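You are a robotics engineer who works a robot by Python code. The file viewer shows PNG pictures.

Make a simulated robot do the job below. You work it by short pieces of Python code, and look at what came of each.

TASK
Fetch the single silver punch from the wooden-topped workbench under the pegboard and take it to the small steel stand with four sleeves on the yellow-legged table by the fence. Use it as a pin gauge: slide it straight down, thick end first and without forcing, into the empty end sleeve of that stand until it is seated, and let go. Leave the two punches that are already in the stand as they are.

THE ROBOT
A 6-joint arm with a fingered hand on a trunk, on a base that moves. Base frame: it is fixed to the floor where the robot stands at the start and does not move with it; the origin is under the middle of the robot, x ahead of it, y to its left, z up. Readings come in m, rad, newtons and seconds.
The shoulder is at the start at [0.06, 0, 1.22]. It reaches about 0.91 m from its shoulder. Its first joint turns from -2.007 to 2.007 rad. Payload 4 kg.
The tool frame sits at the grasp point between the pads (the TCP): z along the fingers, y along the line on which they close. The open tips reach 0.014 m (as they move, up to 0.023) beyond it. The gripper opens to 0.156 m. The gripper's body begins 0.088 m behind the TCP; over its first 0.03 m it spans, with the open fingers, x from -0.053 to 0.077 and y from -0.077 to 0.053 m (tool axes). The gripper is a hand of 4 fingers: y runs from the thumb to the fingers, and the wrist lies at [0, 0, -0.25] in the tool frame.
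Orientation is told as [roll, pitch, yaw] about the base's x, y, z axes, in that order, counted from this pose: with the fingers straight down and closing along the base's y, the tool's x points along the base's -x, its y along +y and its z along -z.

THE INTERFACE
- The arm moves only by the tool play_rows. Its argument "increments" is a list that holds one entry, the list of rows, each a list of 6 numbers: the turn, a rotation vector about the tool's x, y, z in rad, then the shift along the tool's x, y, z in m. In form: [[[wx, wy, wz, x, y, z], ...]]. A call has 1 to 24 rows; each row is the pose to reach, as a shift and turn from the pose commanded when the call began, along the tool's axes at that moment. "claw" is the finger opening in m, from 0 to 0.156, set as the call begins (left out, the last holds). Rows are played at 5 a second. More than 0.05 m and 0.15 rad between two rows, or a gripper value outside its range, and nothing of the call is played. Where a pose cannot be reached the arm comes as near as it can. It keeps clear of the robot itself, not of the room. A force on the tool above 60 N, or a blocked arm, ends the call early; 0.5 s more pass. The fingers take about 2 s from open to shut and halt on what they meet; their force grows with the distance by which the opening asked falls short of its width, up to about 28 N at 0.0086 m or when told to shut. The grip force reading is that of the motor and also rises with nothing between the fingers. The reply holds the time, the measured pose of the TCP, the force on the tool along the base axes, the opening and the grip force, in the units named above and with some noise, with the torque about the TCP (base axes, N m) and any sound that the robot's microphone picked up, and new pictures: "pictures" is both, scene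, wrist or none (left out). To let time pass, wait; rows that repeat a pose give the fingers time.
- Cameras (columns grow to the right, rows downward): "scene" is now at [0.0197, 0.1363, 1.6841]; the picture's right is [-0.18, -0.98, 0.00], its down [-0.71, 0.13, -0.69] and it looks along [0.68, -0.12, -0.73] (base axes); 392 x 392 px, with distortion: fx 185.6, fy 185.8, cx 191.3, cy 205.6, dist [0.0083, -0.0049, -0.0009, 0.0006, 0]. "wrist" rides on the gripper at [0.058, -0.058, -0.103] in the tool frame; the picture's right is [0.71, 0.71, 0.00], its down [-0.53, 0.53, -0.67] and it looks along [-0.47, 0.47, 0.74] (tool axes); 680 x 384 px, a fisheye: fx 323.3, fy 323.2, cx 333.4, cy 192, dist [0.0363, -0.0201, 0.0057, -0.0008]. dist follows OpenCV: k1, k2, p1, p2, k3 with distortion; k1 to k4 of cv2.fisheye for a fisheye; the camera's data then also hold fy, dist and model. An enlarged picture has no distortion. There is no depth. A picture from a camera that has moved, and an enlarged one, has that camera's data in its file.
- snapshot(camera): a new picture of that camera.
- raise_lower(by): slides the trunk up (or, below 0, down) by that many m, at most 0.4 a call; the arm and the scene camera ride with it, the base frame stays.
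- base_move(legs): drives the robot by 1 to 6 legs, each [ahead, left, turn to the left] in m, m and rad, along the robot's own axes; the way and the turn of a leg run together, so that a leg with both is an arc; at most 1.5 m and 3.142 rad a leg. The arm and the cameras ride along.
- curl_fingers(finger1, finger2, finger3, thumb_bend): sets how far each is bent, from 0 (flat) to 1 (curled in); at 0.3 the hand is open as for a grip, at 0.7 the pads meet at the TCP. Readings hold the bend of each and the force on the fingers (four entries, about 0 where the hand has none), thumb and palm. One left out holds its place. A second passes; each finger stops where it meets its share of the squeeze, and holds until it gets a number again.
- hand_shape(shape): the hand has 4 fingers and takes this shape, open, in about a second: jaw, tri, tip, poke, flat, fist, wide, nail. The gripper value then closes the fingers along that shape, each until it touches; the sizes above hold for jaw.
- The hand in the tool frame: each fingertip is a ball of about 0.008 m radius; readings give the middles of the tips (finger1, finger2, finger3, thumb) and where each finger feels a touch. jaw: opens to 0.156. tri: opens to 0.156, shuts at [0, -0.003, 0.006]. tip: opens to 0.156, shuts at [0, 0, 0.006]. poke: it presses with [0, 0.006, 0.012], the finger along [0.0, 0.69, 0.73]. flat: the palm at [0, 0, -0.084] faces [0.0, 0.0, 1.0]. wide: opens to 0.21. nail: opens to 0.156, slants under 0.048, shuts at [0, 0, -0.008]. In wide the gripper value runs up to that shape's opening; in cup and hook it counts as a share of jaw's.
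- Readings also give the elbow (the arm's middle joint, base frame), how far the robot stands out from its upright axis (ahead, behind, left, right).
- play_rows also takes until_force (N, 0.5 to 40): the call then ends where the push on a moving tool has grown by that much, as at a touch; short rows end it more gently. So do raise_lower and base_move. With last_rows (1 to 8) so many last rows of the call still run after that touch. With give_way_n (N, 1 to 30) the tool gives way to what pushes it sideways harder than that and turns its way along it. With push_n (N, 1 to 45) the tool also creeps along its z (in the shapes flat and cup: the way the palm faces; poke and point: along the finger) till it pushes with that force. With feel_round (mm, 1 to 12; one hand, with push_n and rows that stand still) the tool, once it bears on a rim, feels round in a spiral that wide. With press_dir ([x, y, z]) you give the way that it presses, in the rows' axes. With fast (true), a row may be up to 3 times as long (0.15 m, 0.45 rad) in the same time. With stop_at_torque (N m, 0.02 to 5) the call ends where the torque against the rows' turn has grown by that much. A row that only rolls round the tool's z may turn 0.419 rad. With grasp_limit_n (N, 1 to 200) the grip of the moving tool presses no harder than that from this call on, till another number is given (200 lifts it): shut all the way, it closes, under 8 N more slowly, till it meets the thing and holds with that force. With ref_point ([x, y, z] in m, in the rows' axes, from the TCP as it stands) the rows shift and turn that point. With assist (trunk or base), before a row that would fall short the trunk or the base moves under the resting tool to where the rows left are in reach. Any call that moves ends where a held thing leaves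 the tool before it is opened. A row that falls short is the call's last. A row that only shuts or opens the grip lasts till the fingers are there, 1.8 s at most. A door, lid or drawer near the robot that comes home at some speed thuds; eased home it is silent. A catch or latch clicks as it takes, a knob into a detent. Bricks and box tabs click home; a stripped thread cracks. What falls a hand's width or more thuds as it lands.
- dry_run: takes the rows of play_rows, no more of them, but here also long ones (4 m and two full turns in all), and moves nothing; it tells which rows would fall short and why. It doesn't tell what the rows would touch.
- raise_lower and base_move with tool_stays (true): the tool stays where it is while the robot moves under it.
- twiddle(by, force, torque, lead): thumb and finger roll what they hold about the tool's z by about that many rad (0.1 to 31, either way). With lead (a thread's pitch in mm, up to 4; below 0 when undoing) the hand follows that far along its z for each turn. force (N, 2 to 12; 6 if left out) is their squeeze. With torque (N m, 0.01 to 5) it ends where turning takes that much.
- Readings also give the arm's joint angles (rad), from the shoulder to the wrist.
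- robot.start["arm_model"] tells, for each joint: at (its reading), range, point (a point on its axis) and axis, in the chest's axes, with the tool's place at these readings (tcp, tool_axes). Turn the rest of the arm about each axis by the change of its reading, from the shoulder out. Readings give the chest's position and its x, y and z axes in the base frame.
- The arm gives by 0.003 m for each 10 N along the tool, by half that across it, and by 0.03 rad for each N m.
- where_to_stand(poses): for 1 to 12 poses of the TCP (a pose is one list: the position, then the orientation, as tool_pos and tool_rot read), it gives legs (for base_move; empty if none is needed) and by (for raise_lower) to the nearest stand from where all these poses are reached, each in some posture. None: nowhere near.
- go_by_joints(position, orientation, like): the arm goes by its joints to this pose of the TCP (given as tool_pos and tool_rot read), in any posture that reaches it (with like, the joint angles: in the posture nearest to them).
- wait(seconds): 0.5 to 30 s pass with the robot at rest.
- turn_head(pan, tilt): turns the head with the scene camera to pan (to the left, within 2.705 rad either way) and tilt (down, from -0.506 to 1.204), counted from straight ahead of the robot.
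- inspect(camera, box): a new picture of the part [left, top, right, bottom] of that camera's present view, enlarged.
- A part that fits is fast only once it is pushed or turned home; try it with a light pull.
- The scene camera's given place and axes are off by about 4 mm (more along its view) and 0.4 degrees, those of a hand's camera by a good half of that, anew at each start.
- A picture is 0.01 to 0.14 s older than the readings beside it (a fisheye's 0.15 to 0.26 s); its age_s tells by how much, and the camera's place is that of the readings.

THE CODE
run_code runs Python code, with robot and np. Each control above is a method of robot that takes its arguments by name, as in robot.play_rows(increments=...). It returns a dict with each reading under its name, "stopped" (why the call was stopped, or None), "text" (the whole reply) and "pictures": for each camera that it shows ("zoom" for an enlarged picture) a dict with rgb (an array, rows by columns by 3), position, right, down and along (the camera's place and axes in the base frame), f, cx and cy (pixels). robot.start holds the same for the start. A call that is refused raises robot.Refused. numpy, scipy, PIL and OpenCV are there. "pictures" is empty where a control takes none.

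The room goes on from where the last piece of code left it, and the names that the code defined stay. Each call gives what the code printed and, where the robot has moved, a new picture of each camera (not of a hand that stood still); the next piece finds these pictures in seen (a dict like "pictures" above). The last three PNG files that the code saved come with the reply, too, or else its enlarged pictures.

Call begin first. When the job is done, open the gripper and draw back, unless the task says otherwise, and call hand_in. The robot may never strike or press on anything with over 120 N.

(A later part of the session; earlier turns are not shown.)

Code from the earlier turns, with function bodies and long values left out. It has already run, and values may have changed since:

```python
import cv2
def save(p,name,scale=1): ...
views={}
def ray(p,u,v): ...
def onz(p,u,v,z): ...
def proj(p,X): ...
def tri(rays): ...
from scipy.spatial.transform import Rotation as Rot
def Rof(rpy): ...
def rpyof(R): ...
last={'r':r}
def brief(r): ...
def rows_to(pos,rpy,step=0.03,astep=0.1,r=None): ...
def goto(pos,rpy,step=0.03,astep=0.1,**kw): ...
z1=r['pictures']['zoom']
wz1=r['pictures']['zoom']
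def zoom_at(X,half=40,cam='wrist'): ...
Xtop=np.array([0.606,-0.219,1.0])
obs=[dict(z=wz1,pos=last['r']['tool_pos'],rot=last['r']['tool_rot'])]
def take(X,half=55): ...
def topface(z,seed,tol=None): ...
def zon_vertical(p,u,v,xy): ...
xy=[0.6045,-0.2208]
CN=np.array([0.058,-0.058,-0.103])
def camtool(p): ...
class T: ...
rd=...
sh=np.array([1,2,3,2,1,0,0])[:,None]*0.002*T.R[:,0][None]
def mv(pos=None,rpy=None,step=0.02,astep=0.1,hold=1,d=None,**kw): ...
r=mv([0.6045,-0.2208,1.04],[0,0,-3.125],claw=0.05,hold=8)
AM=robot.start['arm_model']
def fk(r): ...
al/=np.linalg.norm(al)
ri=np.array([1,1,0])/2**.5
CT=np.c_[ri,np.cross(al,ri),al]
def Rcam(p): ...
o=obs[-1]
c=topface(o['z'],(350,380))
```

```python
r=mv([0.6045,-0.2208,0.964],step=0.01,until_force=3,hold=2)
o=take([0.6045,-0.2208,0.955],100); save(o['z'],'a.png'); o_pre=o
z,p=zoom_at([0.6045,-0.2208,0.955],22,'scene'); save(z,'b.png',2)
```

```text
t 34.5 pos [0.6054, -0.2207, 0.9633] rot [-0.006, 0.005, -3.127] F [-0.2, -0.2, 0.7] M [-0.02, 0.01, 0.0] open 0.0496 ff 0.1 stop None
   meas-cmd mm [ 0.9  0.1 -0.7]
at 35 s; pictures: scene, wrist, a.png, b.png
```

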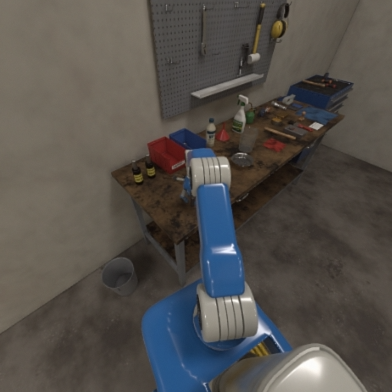

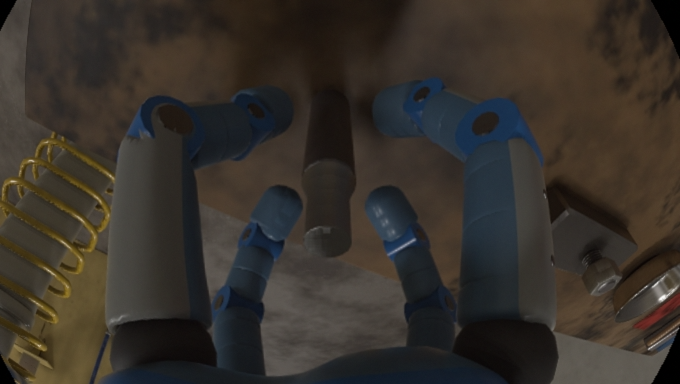

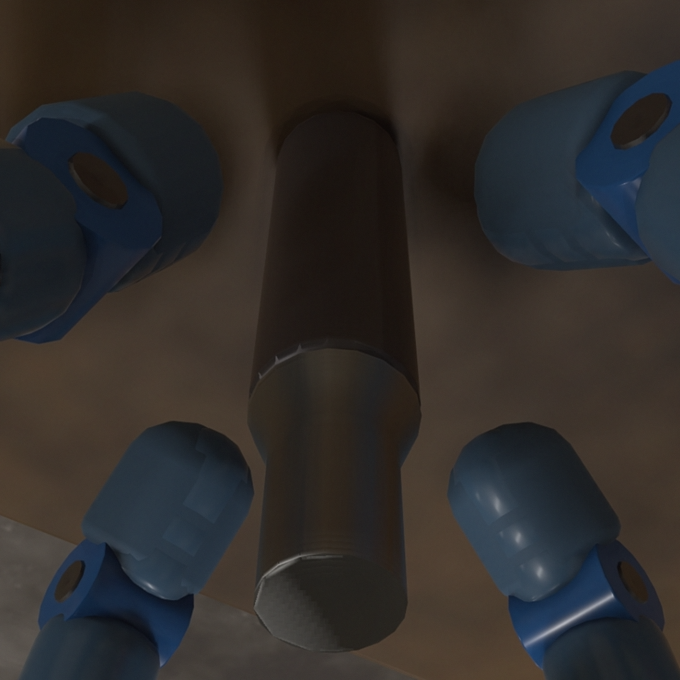

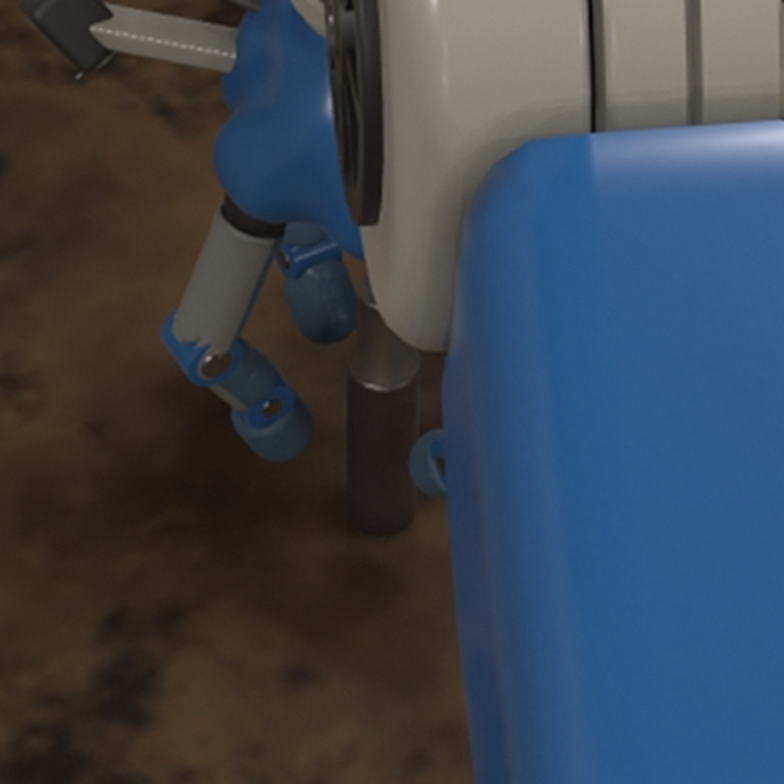

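```python
dl=-T.R@np.array([0.7071,0.7071,0])*0.0014
r=mv(d=dl,hold=1,claw=0.032)
o1=take([0.6045,-0.2208,0.955],100)
print(last['r']['fingertips'])
r=mv(hold=10,claw=0.0,grasp_limit_n=5)
print(r['text'])
o2=take([0.6045,-0.2208,0.955],100)
save(np.hstack([o1['z']['rgb'],o2['z']['rgb']]),'a.png')
```

```text
t 35.9 pos [0.605, -0.2201, 0.9637] rot [-0.008, 0.005, -3.127] F [-0.3, 0.9, -0.3] M [0.01, -0.01, 0.01] open 0.0357 ff 6.8 stop None
   meas-cmd mm [ 1.5 -0.3 -0.3]
[[0.0218, -0.0005, 0.0066], [-0.0002, 0.0221, 0.0044], [-0.0224, 0.0001, 0.0061], [-0.0004, -0.023, 0.0055]]
t 39.1 pos [0.6048, -0.2196, 0.9635] rot [-0.008, 0.005, -3.127] F [0.0, 0.5, 0.6] M [0.06, -0.02, 0.02] open 0.0151 ff 5.3 stop None
   meas-cmd mm [ 1.3  0.2 -0.5]
clock: 39.1
tool_pos: [0.6048, -0.2196, 0.9635]
tool_rot: [-0.008, 0.005, -3.127]
force: [0.0, 0.5, 0.6]
mean force: [-0.18, 0.44, 0.42]
moment: [0.06, -0.02, 0.02]
opening: 0.0151
finger_force: 5.3
shape: jaw
bend: [0.66, 0.66, 0.65, 0.66]
finger forces: [5.2, 4.4, 5.5, 0.1, 5.7, 0.0]
fingertips: [[0.0167, 0.0004, 0.0072], [0.0002, 0.0168, 0.0053], [-0.0171, -0.0002, 0.0076], [-0.0007, -0.016, 0.007]]
touch: [[0.0107, -0.0001, 0.0072], [0.0004, 0.0116, 0.006], [-0.0117, 0.0002, 0.0071], [-0.0009, -0.0112, 0.0074]]
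joint angles: [0.387, 0.944, 0.0, 1.199, 0.01, 0.995, 1.162]
elbow: [0.3125, -0.1049, 1.372]
joints allow a turn about the tool's z of: [1.745, -4.189]
trunk travel left (down, up): [-0.775, 0.215]
robot x, y, heading: [-0.0007, -0.0047, -0.0]
stands out: [0.685, 0.324, 0.372, 0.372]
chest position: [-0.0, 0.0006, 1.2195]
chest axes: [[1.0, 0.0, 0.0], [0.0, 1.0, -0.0001], [0.0, 0.0001, 1.0]]
head pan, tilt: [-0.497, 0.848]
at 40 s; pictures: scene, wrist, a.png
```

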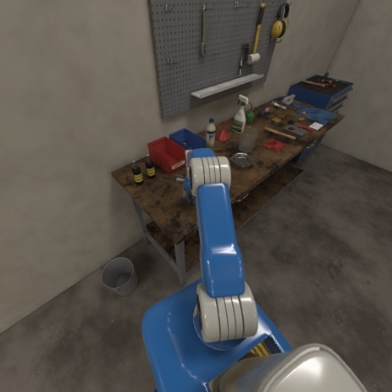

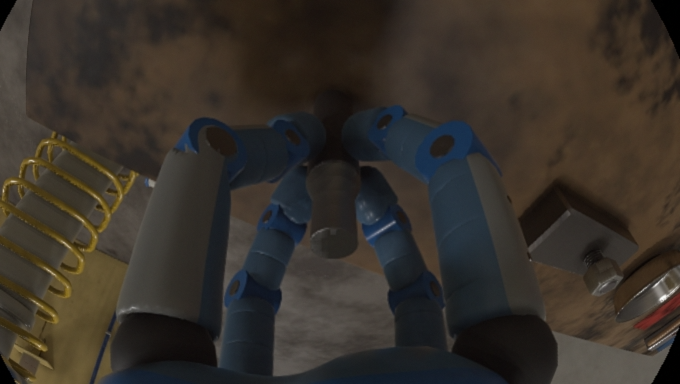

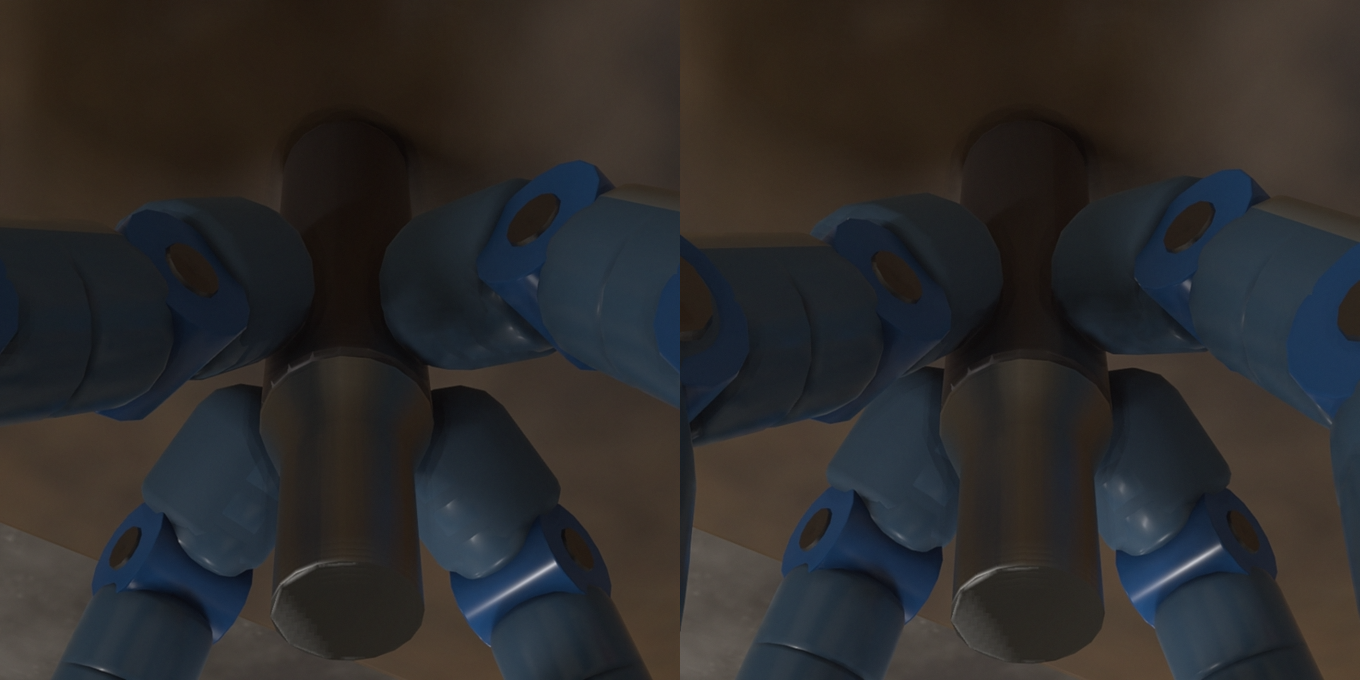

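```python
r=mv(hold=6,claw=0.0,grasp_limit_n=18)
print(r['finger forces'],r['fingertips'],r.get('touch'))
BOX=[233,70,433,270]
def heldview():
    r=robot.wait(seconds=0.6); last['r']=r
    z=robot.inspect(camera='wrist',box=BOX)['pictures']['zoom']
    return dict(z=z,r=r)
h0=heldview(); print(h0['r']['force'],h0['r'].get('mean force'))
r=mv(d=[0,0,0.03],step=0.006,hold=2)
h1=heldview(); print(h1['r']['force'],h1['r'].get('mean force'),h1['r']['finger forces'])
save(np.hstack([h0['z']['rgb'],h1['z']['rgb']]),'a.png')
```

```text
t 41.2 pos [0.6037, -0.2191, 0.9617] rot [-0.008, 0.005, -3.127] F [0.2, 0.9, -0.1] M [0.0, -0.01, 0.02] open 0.016 ff 18.5 stop None
   meas-cmd mm [ 0.2  0.7 -2.3]
[16.1, 14.9, 16.6, 0.0, 16.9, 0.0] [[0.0151, -0.0001, 0.0058], [0.0001, 0.0159, 0.0057], [-0.0159, 0.0003, 0.0058], [-0.0004, -0.0146, 0.0062]] [[0.0092, 0.0004, 0.0059], [0.0003, 0.0108, 0.0065], [-0.0112, 0.0012, 0.0061], [-0.0008, -0.0107, 0.0067]]
[0.1, 0.0, -0.4] [-0.42, 0.0, -0.24]
t 43.3 pos [0.6041, -0.22, 0.9938] rot [-0.008, 0.005, -3.127] F [-0.4, 0.7, -2.7] M [0.0, 0.01, -0.01] open 0.0159 ff 18.2 stop None
   meas-cmd mm [ 0.6 -0.2 -0.2]
[0.1, -0.2, -1.9] [0.27, 0.26, -2.5] [16.2, 15.2, 17.1, 0.0, 17.5, 0.1]
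at 44 s; pictures: scene, wrist, a.png
```

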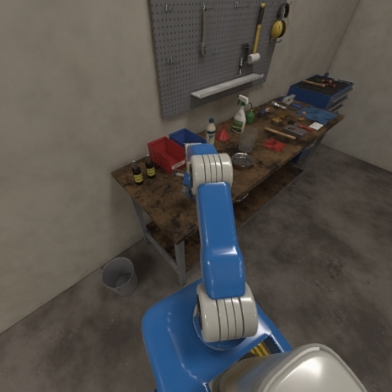

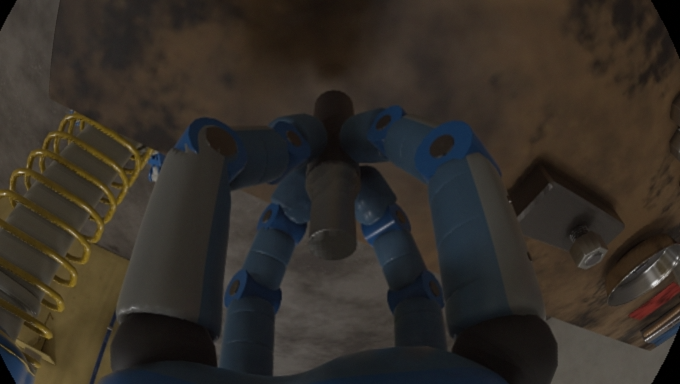

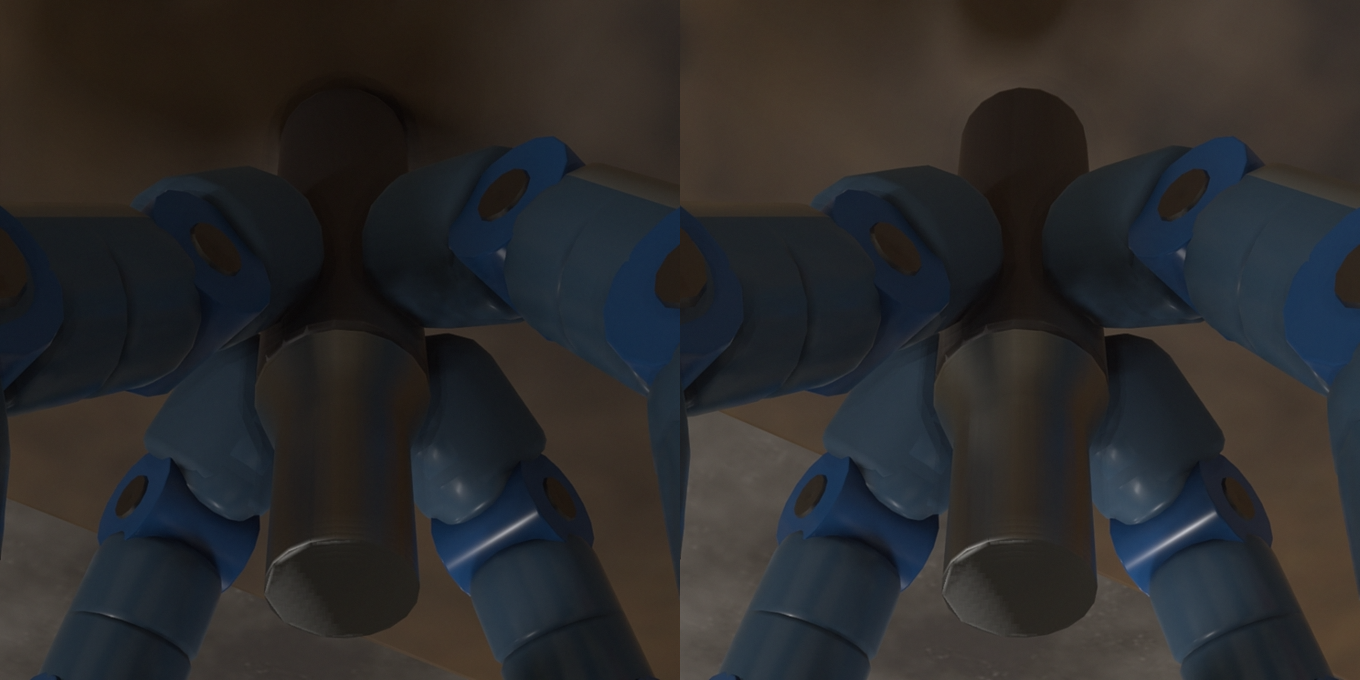

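```python
r=mv([0.60,-0.22,1.15],step=0.02)
r=mv([0.40,-0.22,1.15],step=0.02)
r=robot.base_move(legs=[[-0.25,0.05,0.0],[-0.3,0.3,0.228]]); brief(r); print(r['robot x, y, heading'],r['stands out'])
r=robot.turn_head(pan=1.57,tilt=0.6); brief(r); v=r['pictures']['scene']; save(v,'a.png',2)
```

```text
t 46.1 pos [0.5993, -0.2205, 1.1498] rot [-0.005, 0.006, -3.125] F [0.2, 1.1, -2.7] M [0.02, 0.03, 0.02] open 0.0159 ff 17.8 stop None
   meas-cmd mm [-0.7 -0.5 -0.2]
t 48.5 pos [0.3998, -0.221, 1.1487] rot [-0.007, 0.006, -3.124] F [-0.2, -0.5, -2.8] M [0.0, 0.0, -0.04] open 0.0159 ff 17.8 stop None
   meas-cmd mm [-0.2 -1.  -1.3]
t 57.0 pos [-0.145, 0.1836, 1.1486] rot [-0.001, 0.001, -2.888] F [-1.3, 0.2, -3.1] M [0.0, 0.0, 0.03] open 0.0159 ff 17.9 stop None
[-0.5858, 0.3047, 0.237] [0.481, 0.319, 0.373, 0.371]
t 59.4 pos [-0.1453, 0.1838, 1.1486] rot [-0.001, 0.001, -2.888] F [0.2, -0.3, -1.4] M [-0.01, 0.0, 0.02] open 0.0159 ff 18.1 stop None
at 59 s; pictures: scene, wrist, a.png
```

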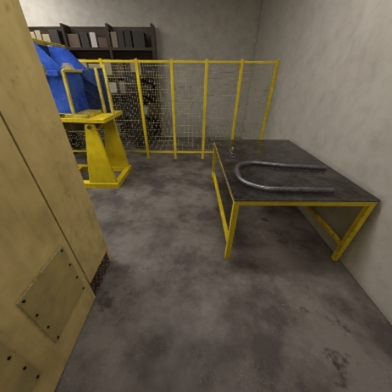

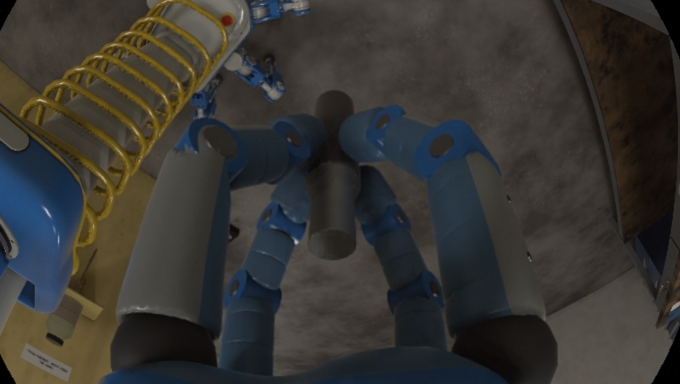

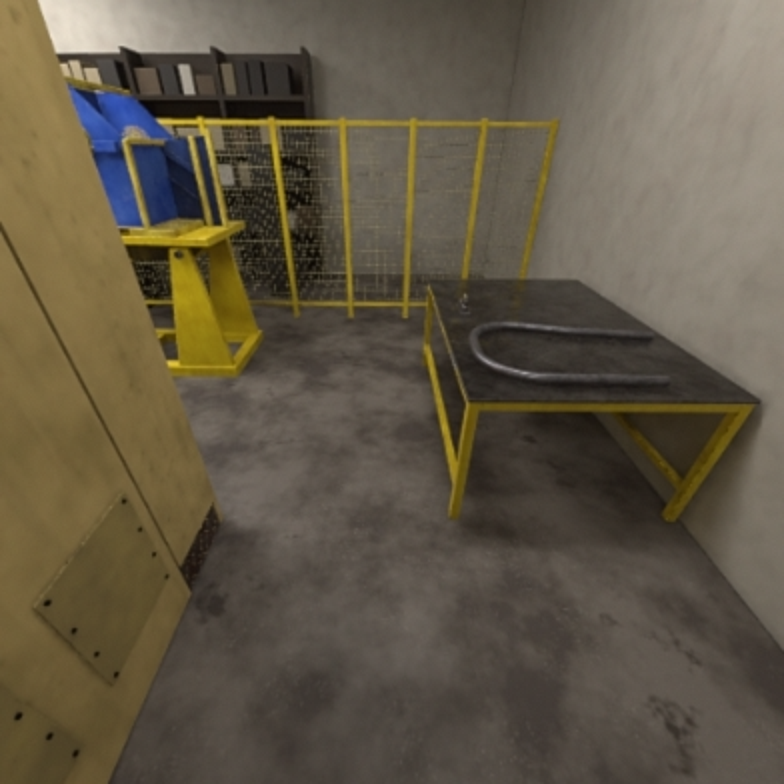

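```python
def rel(X,r=None):
    x,y,h=(r or last['r'])['robot x, y, heading']; c,s=np.cos(h),np.sin(h)
    dx,dy=X[0]-x,X[1]-y
    return np.array([c*dx+s*dy,-s*dx+c*dy,X[2]])
for nm,(u,w,z) in dict(m1=(190,595,0),m2=(220,520,0),m0=(112,780,0),leg=(453,518,0),c1=(466,402,.8),c2=(428,281,.8),c3=(760,402,.8),ym=(237,376,0),ym2=(263,340,0),stand=(465,310,.8)).items():
    print(nm,rel(onz(v,u/2,w/2,z)))
X,e=tri([ray(v,466/2,402/2),ray(views[1.3],79,221)]);print('corner',X,e)
r=robot.inspect(camera='scene',box=[212,132,252,172]); zs1=r['pictures']['zoom']; save(zs1,'a.png',2)
```

```text
m1 [-0.9693  1.193   0.    ]
m2 [-0.9871  1.6302  0.    ]
m0 [-0.9588  0.5608  0.    ]
leg [0.3389 1.6467 0.    ]
c1 [0.3087 1.6301 0.8   ]
c2 [0.3313 3.5751 0.8   ]
c3 [1.6093 1.6292 0.8   ]
ym [-1.4359  3.3071  0.    ]
ym2 [-1.4132  4.1376  0.    ]
stand [0.521  2.8307 0.8   ]
corner [-0.6644  1.9933  0.7979] [np.float64(0.015410381282499821), np.float64(0.015410381282500128)]
at 59 s; pictures: a.png
```

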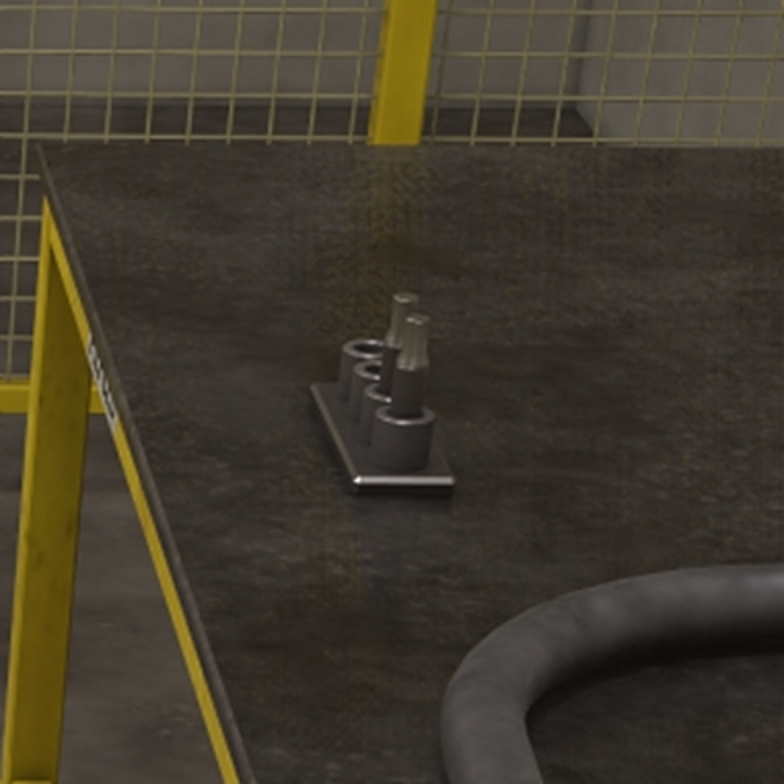

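```python
r=robot.base_move(legs=[[-0.3,0.4,0.0],[0,1.1,0]]); brief(r); print(r['robot x, y, heading'],r['stands out'])
r=robot.turn_head(pan=1.25,tilt=0.75); brief(r); v=r['pictures']['scene']; save(v,'a.png',2)
```

```text
t 78.6 pos [-0.7829, 1.561, 1.1484] rot [-0.003, 0.002, -2.891] F [-0.3, -0.1, -2.8] M [0.02, 0.02, 0.02] open 0.0153 ff 17.5 stop None
[-1.2196, 1.6849, 0.232] [0.481, 0.32, 0.372, 0.371]
t 79.8 pos [-0.7841, 1.5628, 1.148] rot [-0.003, 0.002, -2.891] F [0.3, -0.4, -2.3] M [0.01, 0.02, 0.02] open 0.0153 ff 17.7 stop None
at 80 s; pictures: scene, wrist, a.png
```

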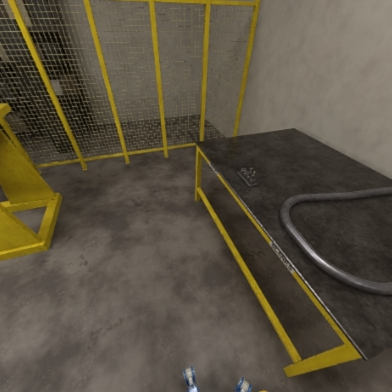

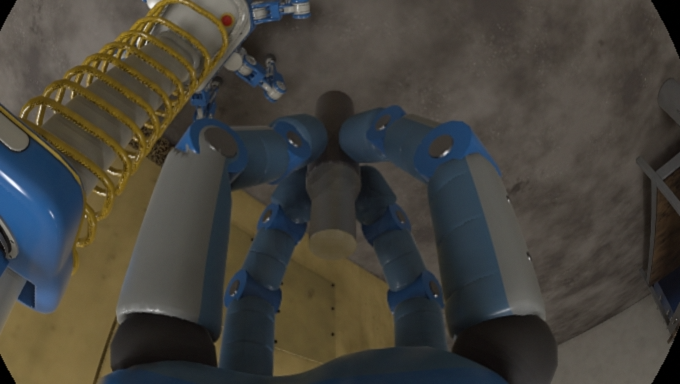

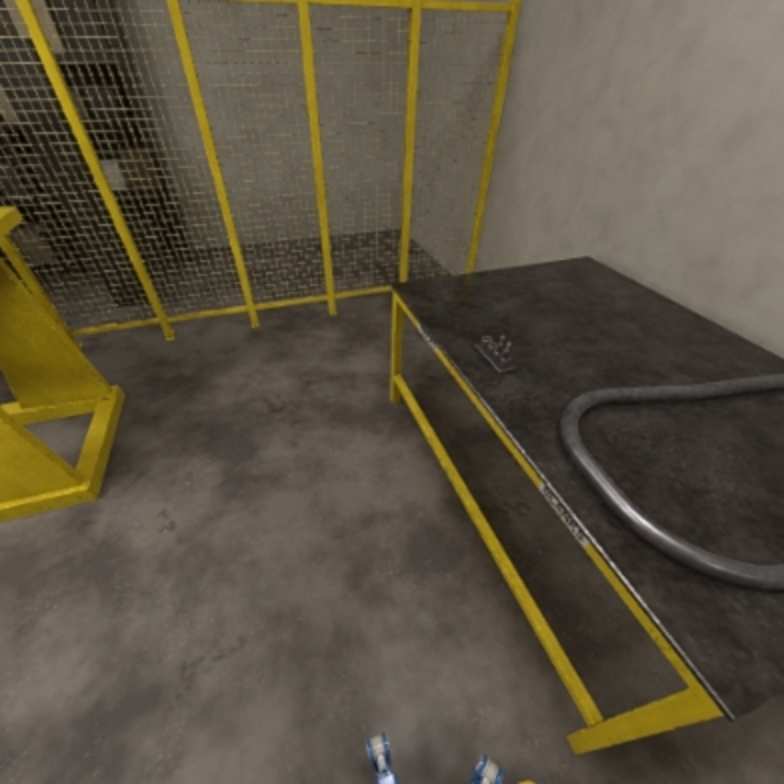

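```python
for nm,(u,w,z) in dict(c1=(732,718,.8),c2=(391,286,.8),stand=(486,340,.85),leg=(394,402,0)).items():
    print(nm,rel(onz(v,u/2,w/2,z)))
r=robot.inspect(camera='scene',box=[228,157,268,197]); zs2=r['pictures']['zoom']; save(zs2,'a.png',2)
r=robot.base_move(legs=[[0,1.3,0]]); brief(r); print(r['robot x, y, heading'],r['stands out'])
r=robot.turn_head(pan=0.0,tilt=0.85); brief(r); v=r['pictures']['scene']; save(v,'b.png',2)
h2=heldview(); save(np.hstack([h1['z']['rgb'],h2['z']['rgb']]),'c.png'); print(h2['r']['finger forces'],h2['r'].get('touch'))
```

```text
c1 [0.6193 0.1439 0.8   ]
c2 [0.6215 2.0855 0.8   ]
stand [0.7916 1.3702 0.85  ]
leg [0.6344 2.0222 0.    ]
t 96.4 pos [-1.0875, 2.8193, 1.1473] rot [-0.001, 0.002, -2.888] F [0.4, 0.0, -2.3] M [0.05, 0.0, -0.03] open 0.0153 ff 17.9 stop None
[-1.5274, 2.9391, 0.243] [0.481, 0.331, 0.371, 0.372]
t 98.2 pos [-1.087, 2.8189, 1.1472] rot [-0.001, 0.002, -2.888] F [-0.8, -0.4, -1.6] M [-0.01, -0.02, -0.01] open 0.0153 ff 18.2 stop None
[17.3, 17.4, 16.9, 0.0, 17.7, 0.1] [[0.0099, -0.0001, 0.0059], [-0.0006, 0.0106, 0.006], [-0.0116, 0.0003, 0.0062], [-0.0002, -0.0102, 0.0062]]
at 99 s; pictures: scene, wrist, a.png, b.png, c.png
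```

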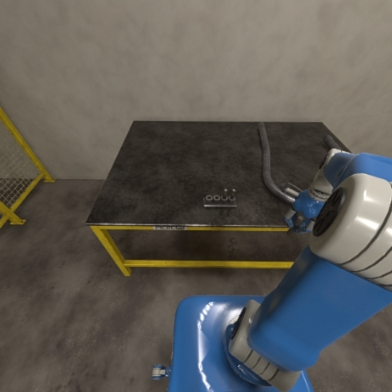

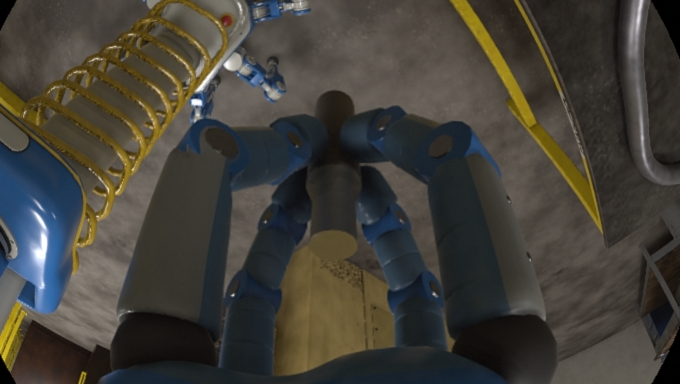

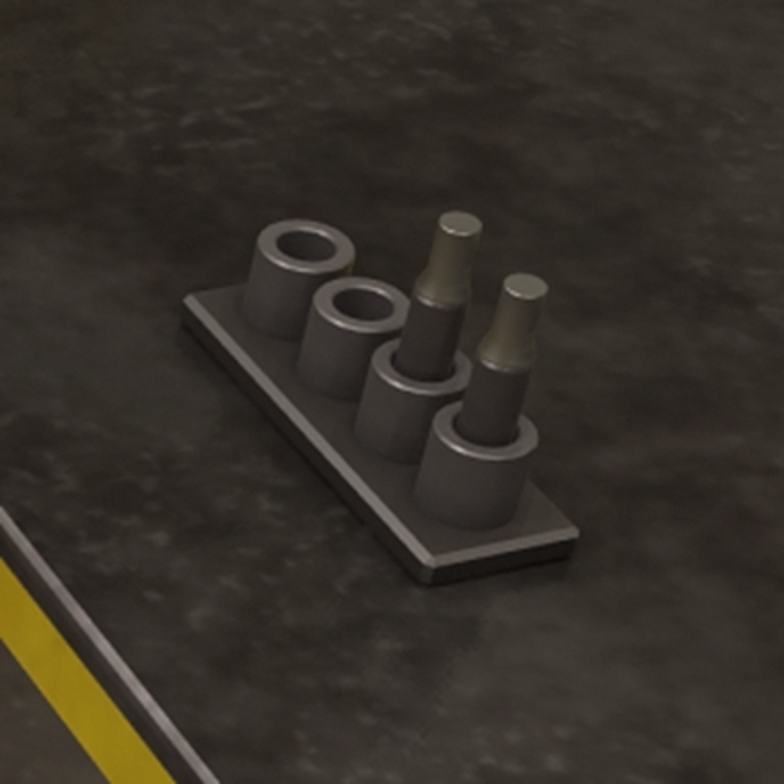

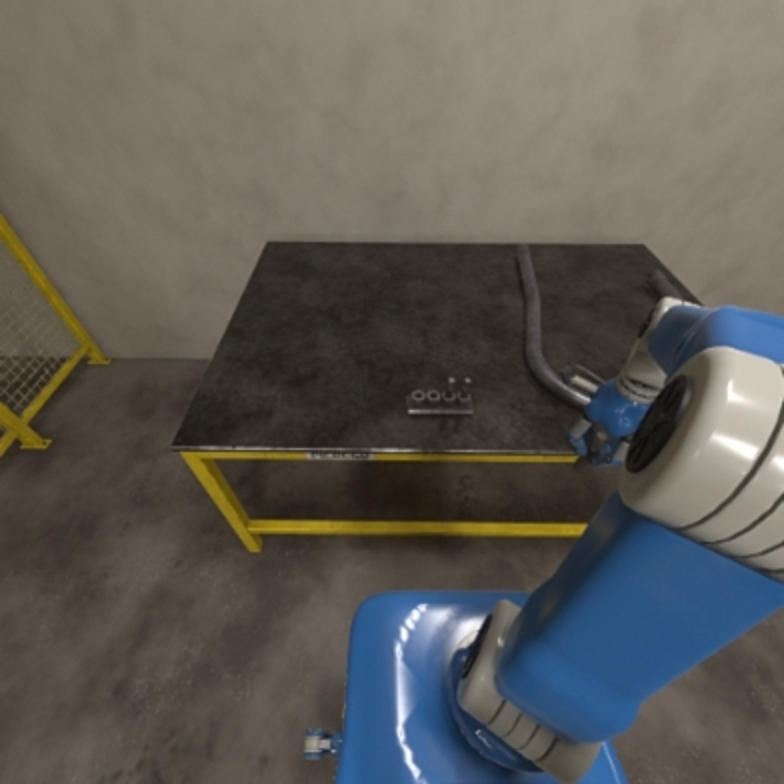

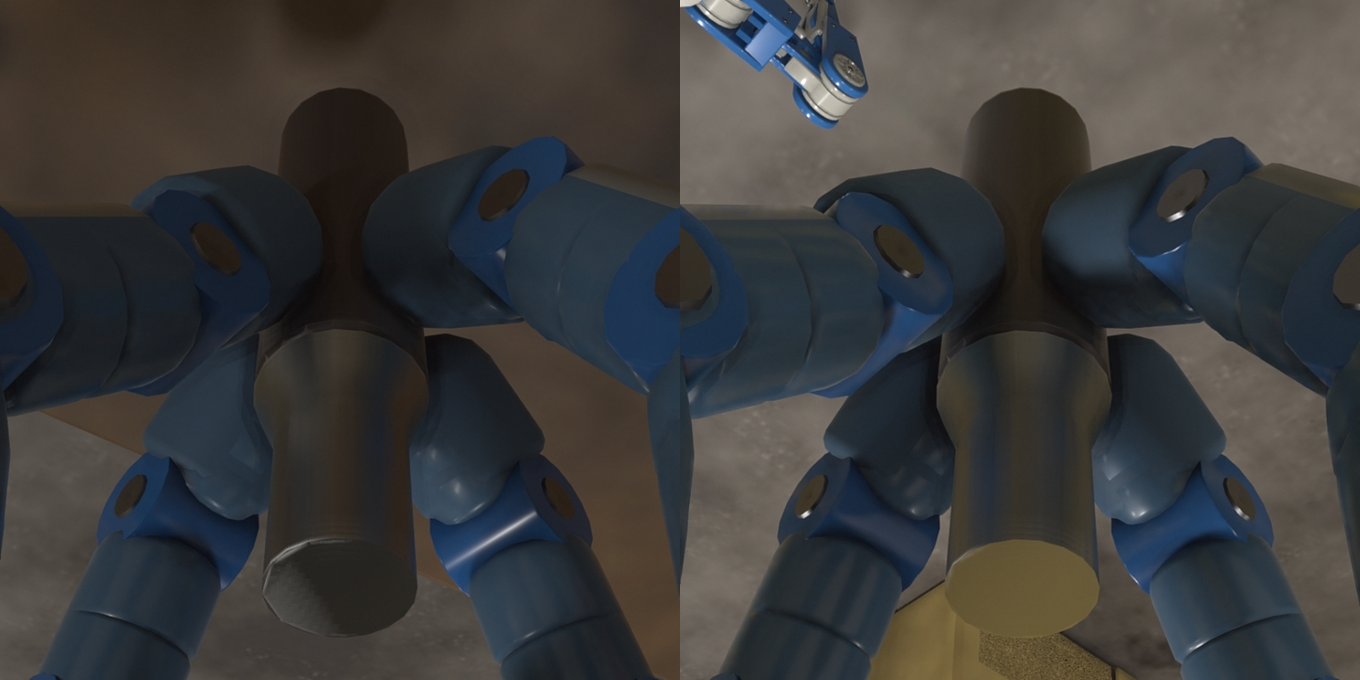

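```python
for nm,(u,w,z) in dict(c1=(172,447,.8),c2=(560,452,.8),stand=(418,395,.85),leg=(255,551,0)).items():
    print(nm,rel(onz(v,u/2,w/2,z)))
r=robot.inspect(camera='scene',box=[148,205,192,249]); save(r['pictures']['zoom'],'a.png',1.5)
r=robot.inspect(camera='scene',box=[200,180,240,220]); zs3=r['pictures']['zoom']; save(zs3,'b.png',2)
r=robot.base_move(legs=[[0.19,0.03,0]]); brief(r); print(r['robot x, y, heading'],r['stands out'])
v=r['pictures']['scene']
```

```text
c1 [0.656  0.7613 0.8   ]
c2 [ 0.6353 -0.362   0.8   ]
stand [0.8158 0.0379 0.85  ]
leg [0.6558 0.7264 0.    ]
t 102.5 pos [-0.9121, 2.8925, 1.1481] rot [-0.002, 0.003, -2.883] F [0.3, 0.8, -2.1] M [0.02, 0.0, 0.02] open 0.0153 ff 17.6 stop None
[-1.3548, 3.0104, 0.243] [0.481, 0.324, 0.372, 0.373]
at 103 s; pictures: scene, wrist, a.png, b.png
```

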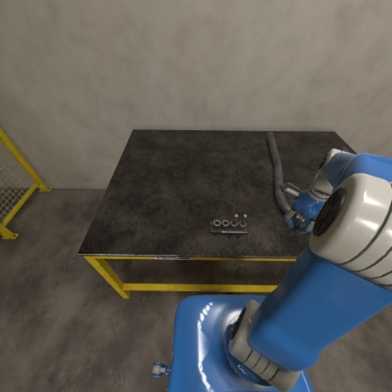

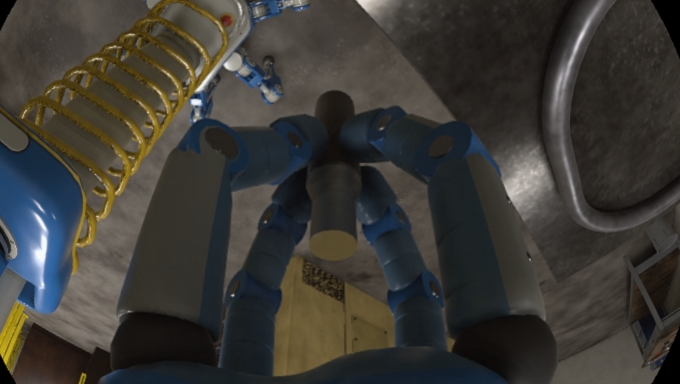

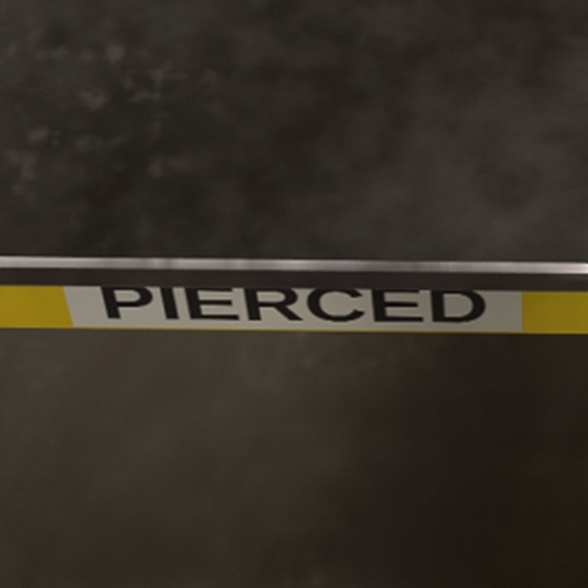

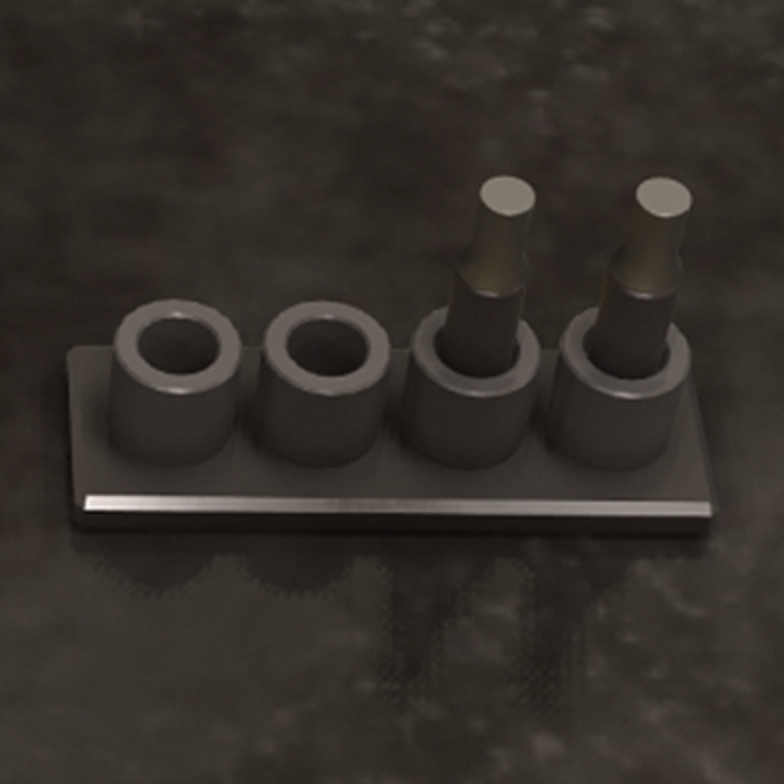

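```python
r=robot.inspect(camera='scene',box=[208,203,252,247]); zs4=r['pictures']['zoom']; save(zs4,'a.png',2)
r=robot.raise_lower(by=-0.1); brief(r)
Xs=onz(v,217,222.5,0.85); print(Xs,rel(Xs))
zs5,p=zoom_at(Xs+np.array([0.017,-0.07,0]),25,'scene'); save(zs5,'b.png',2)
```

```text
t 104.3 pos [-0.9116, 2.8912, 1.0481] rot [-0.002, 0.003, -2.883] F [0.8, 0.3, -1.8] M [0.0, -0.02, 0.04] open 0.0153 ff 18.3 stop None
[-0.7482  3.1698  0.85  ] [0.627  0.0087 0.85  ]
at 104 s; pictures: scene, wrist, a.png, b.png
```

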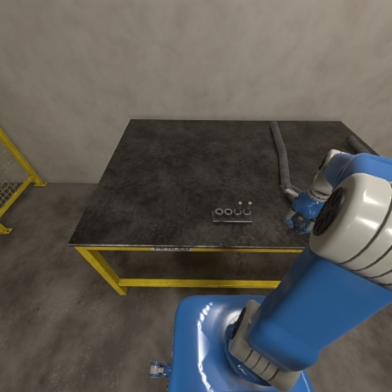

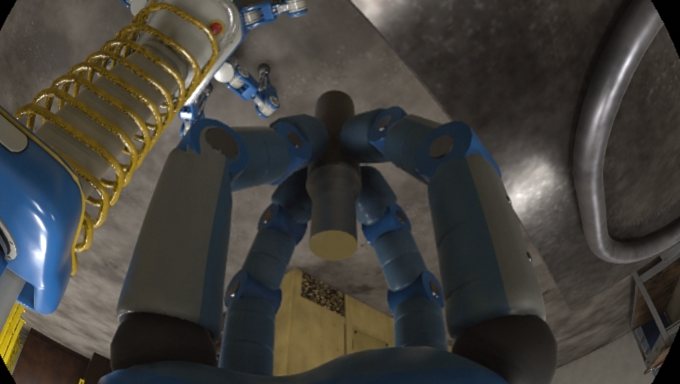

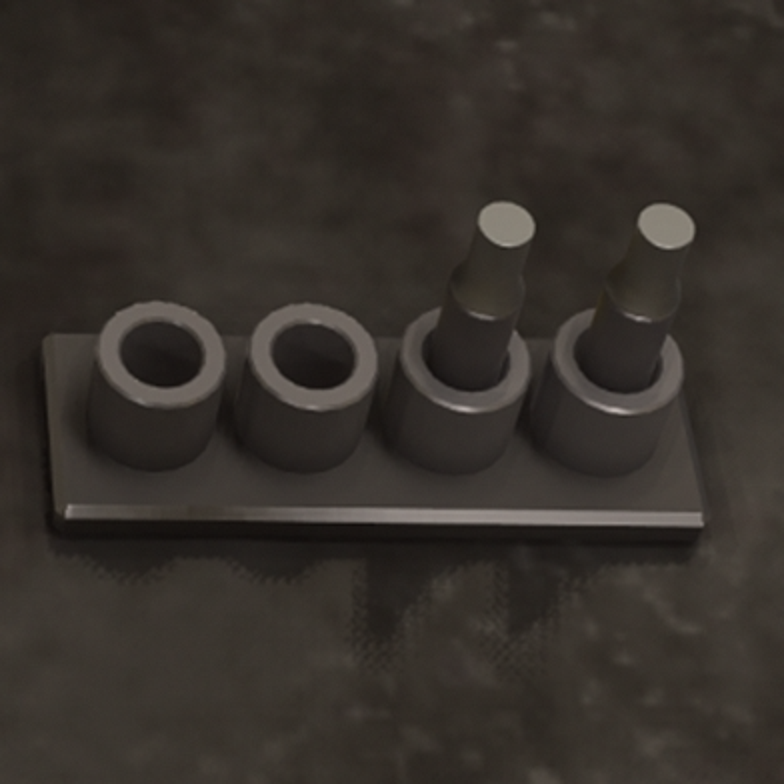

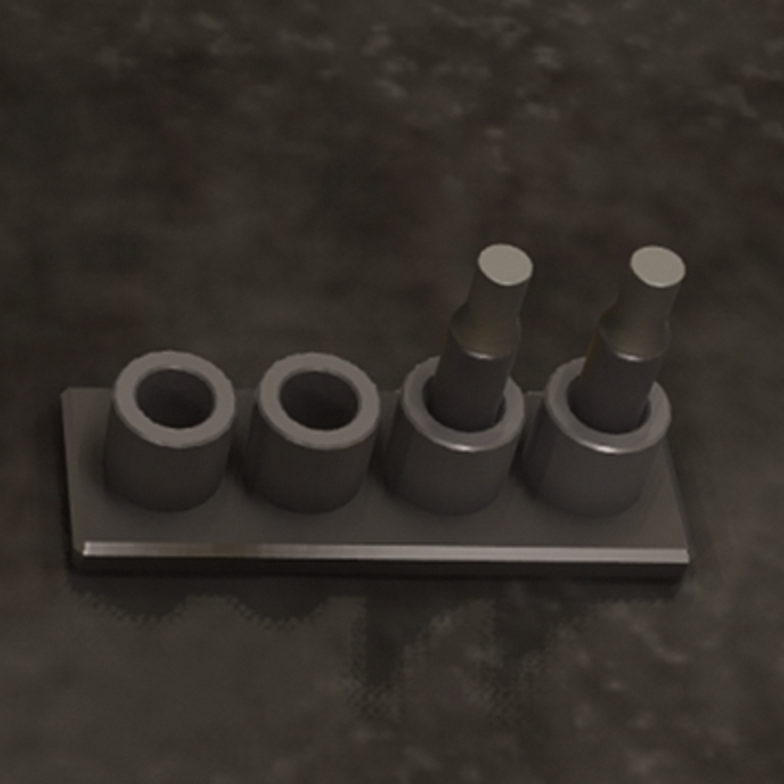

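```python
print(tri([ray(zs4,161/2,353/2),ray(zs5,175/2,398/2)]), tri([ray(zs4,161/2,353/2),ray(zs5,175/2,398/2),ray(zs3,177/2,346/2),ray(zs2,306/2,246/2)]))
r=last['r']; T.P=np.array(r['tool_pos']); T.R=Rof(r['tool_rot'])
H=0.243; ah=np.array([np.cos(H),np.sin(H),0]); lf=np.array([-np.sin(H),np.cos(H),0])
S=np.array([-0.748,3.170,0.85])
r=mv(S*[1,1,0]+[0,0,1.02]-0.03*ah,[0,0,H-5*np.pi/4],step=0.025)
print(r['joint angles'])
so=[]
so.append(take(S,90)); save(so[-1]['z'],'a.png')
```

```text
(array([-0.762 ,  3.169 ,  0.8658]), [np.float64(0.0002817734682544094), np.float64(0.0002817734682544657)]) (array([-0.7692,  3.1688,  0.8725]), [np.float64(0.0017692450624721913), np.float64(0.0011313856204225616), np.float64(0.0011413417417275066), np.float64(0.003990050796870449)])
t 107.5 pos [-0.7789, 3.1644, 1.0207] rot [0.004, 0.0, 2.602] F [-0.3, -0.2, -2.0] M [0.0, 0.0, 0.03] open 0.0153 ff 18.0 stop None
   meas-cmd mm [-1.8  1.6  0.7]
[-0.021, 0.569, 0.0, 1.377, -0.003, 1.199, 2.374]
at 108 s; pictures: scene, wrist, a.png
```

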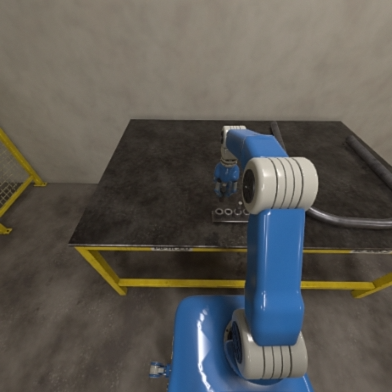

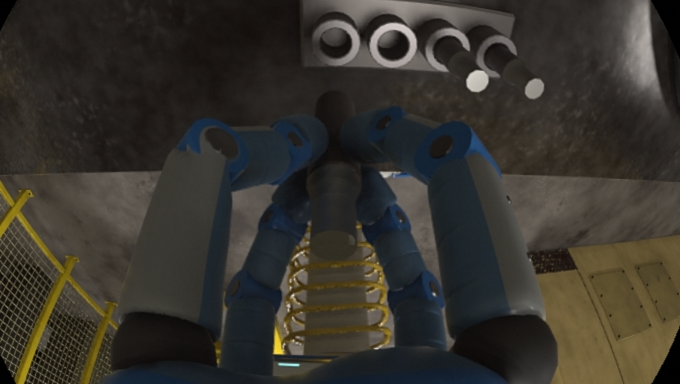

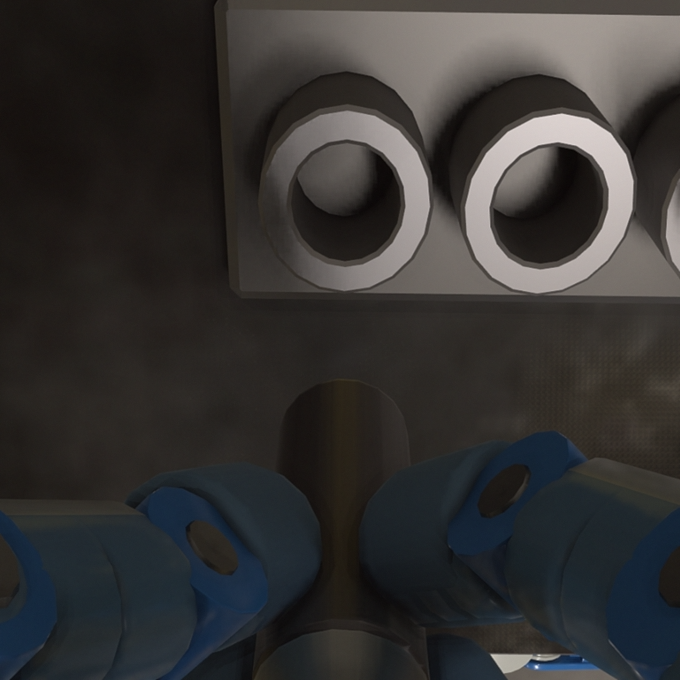

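```python
def takeS(half=45):
    o=take(S,half); o['P']=T.P.copy(); o['R']=T.R.copy(); return o
so=[takeS()]
Y1=H-5*np.pi/4; Y2=H-3*np.pi/4
for d,yaw in [((-0.03,0,0.96),Y1),((-0.03,0.03,0.96),Y1),((0.0,-0.03,0.96),Y2),((0.0,-0.03,1.02),Y2),((0.03,0.0,0.98),H-np.pi/4)]:
    r=mv(S*[1,1,0]+d[0]*ah+d[1]*lf+[0,0,d[2]+(0.02 if d[1]<0 and d[2]<1 else 0)],[0,0,yaw],step=0.02,astep=0.12)
    so.append(takeS())
save(np.vstack([np.hstack([o['z']['rgb'] for o in so[:3]]),np.hstack([o['z']['rgb'] for o in so[3:]])]),'a.png',0.7)
```

```text
t 109.8 pos [-0.7772, 3.1641, 0.9603] rot [0.003, 0.0, 2.604] F [0.2, 0.1, -2.6] M [0.03, 0.0, 0.03] open 0.0153 ff 17.4 stop None
   meas-cmd mm [-0.1  1.3  0.3]
t 111.4 pos [-0.7867, 3.1928, 0.9605] rot [0.004, 0.0, 2.604] F [0.2, 0.1, -2.5] M [0.0, -0.03, 0.01] open 0.0146 ff 17.9 stop None
   meas-cmd mm [-2.4  0.9  0.5]
t 115.4 pos [-0.7421, 3.1424, 0.9784] rot [0.001, -0.004, -2.114] F [-0.9, -0.1, -3.4] M [-0.04, -0.02, 0.0] open 0.0146 ff 18.0 stop None
   meas-cmd mm [-1.3  1.5 -1.6]
t 117.0 pos [-0.7407, 3.1427, 1.0186] rot [0.002, -0.002, -2.114] F [-0.2, -0.2, -2.4] M [0.0, -0.02, 0.0] open 0.0146 ff 17.8 stop None
   meas-cmd mm [ 0.1  1.8 -1.4]
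t 121.0 pos [-0.7189, 3.179, 0.9809] rot [-0.004, -0.004, -0.541] F [-0.3, 0.2, -2.3] M [-0.02, 0.02, -0.02] open 0.0146 ff 18.7 stop None
   meas-cmd mm [-0.   1.8  0.9]
at 122 s; pictures: scene, wrist, a.png
```

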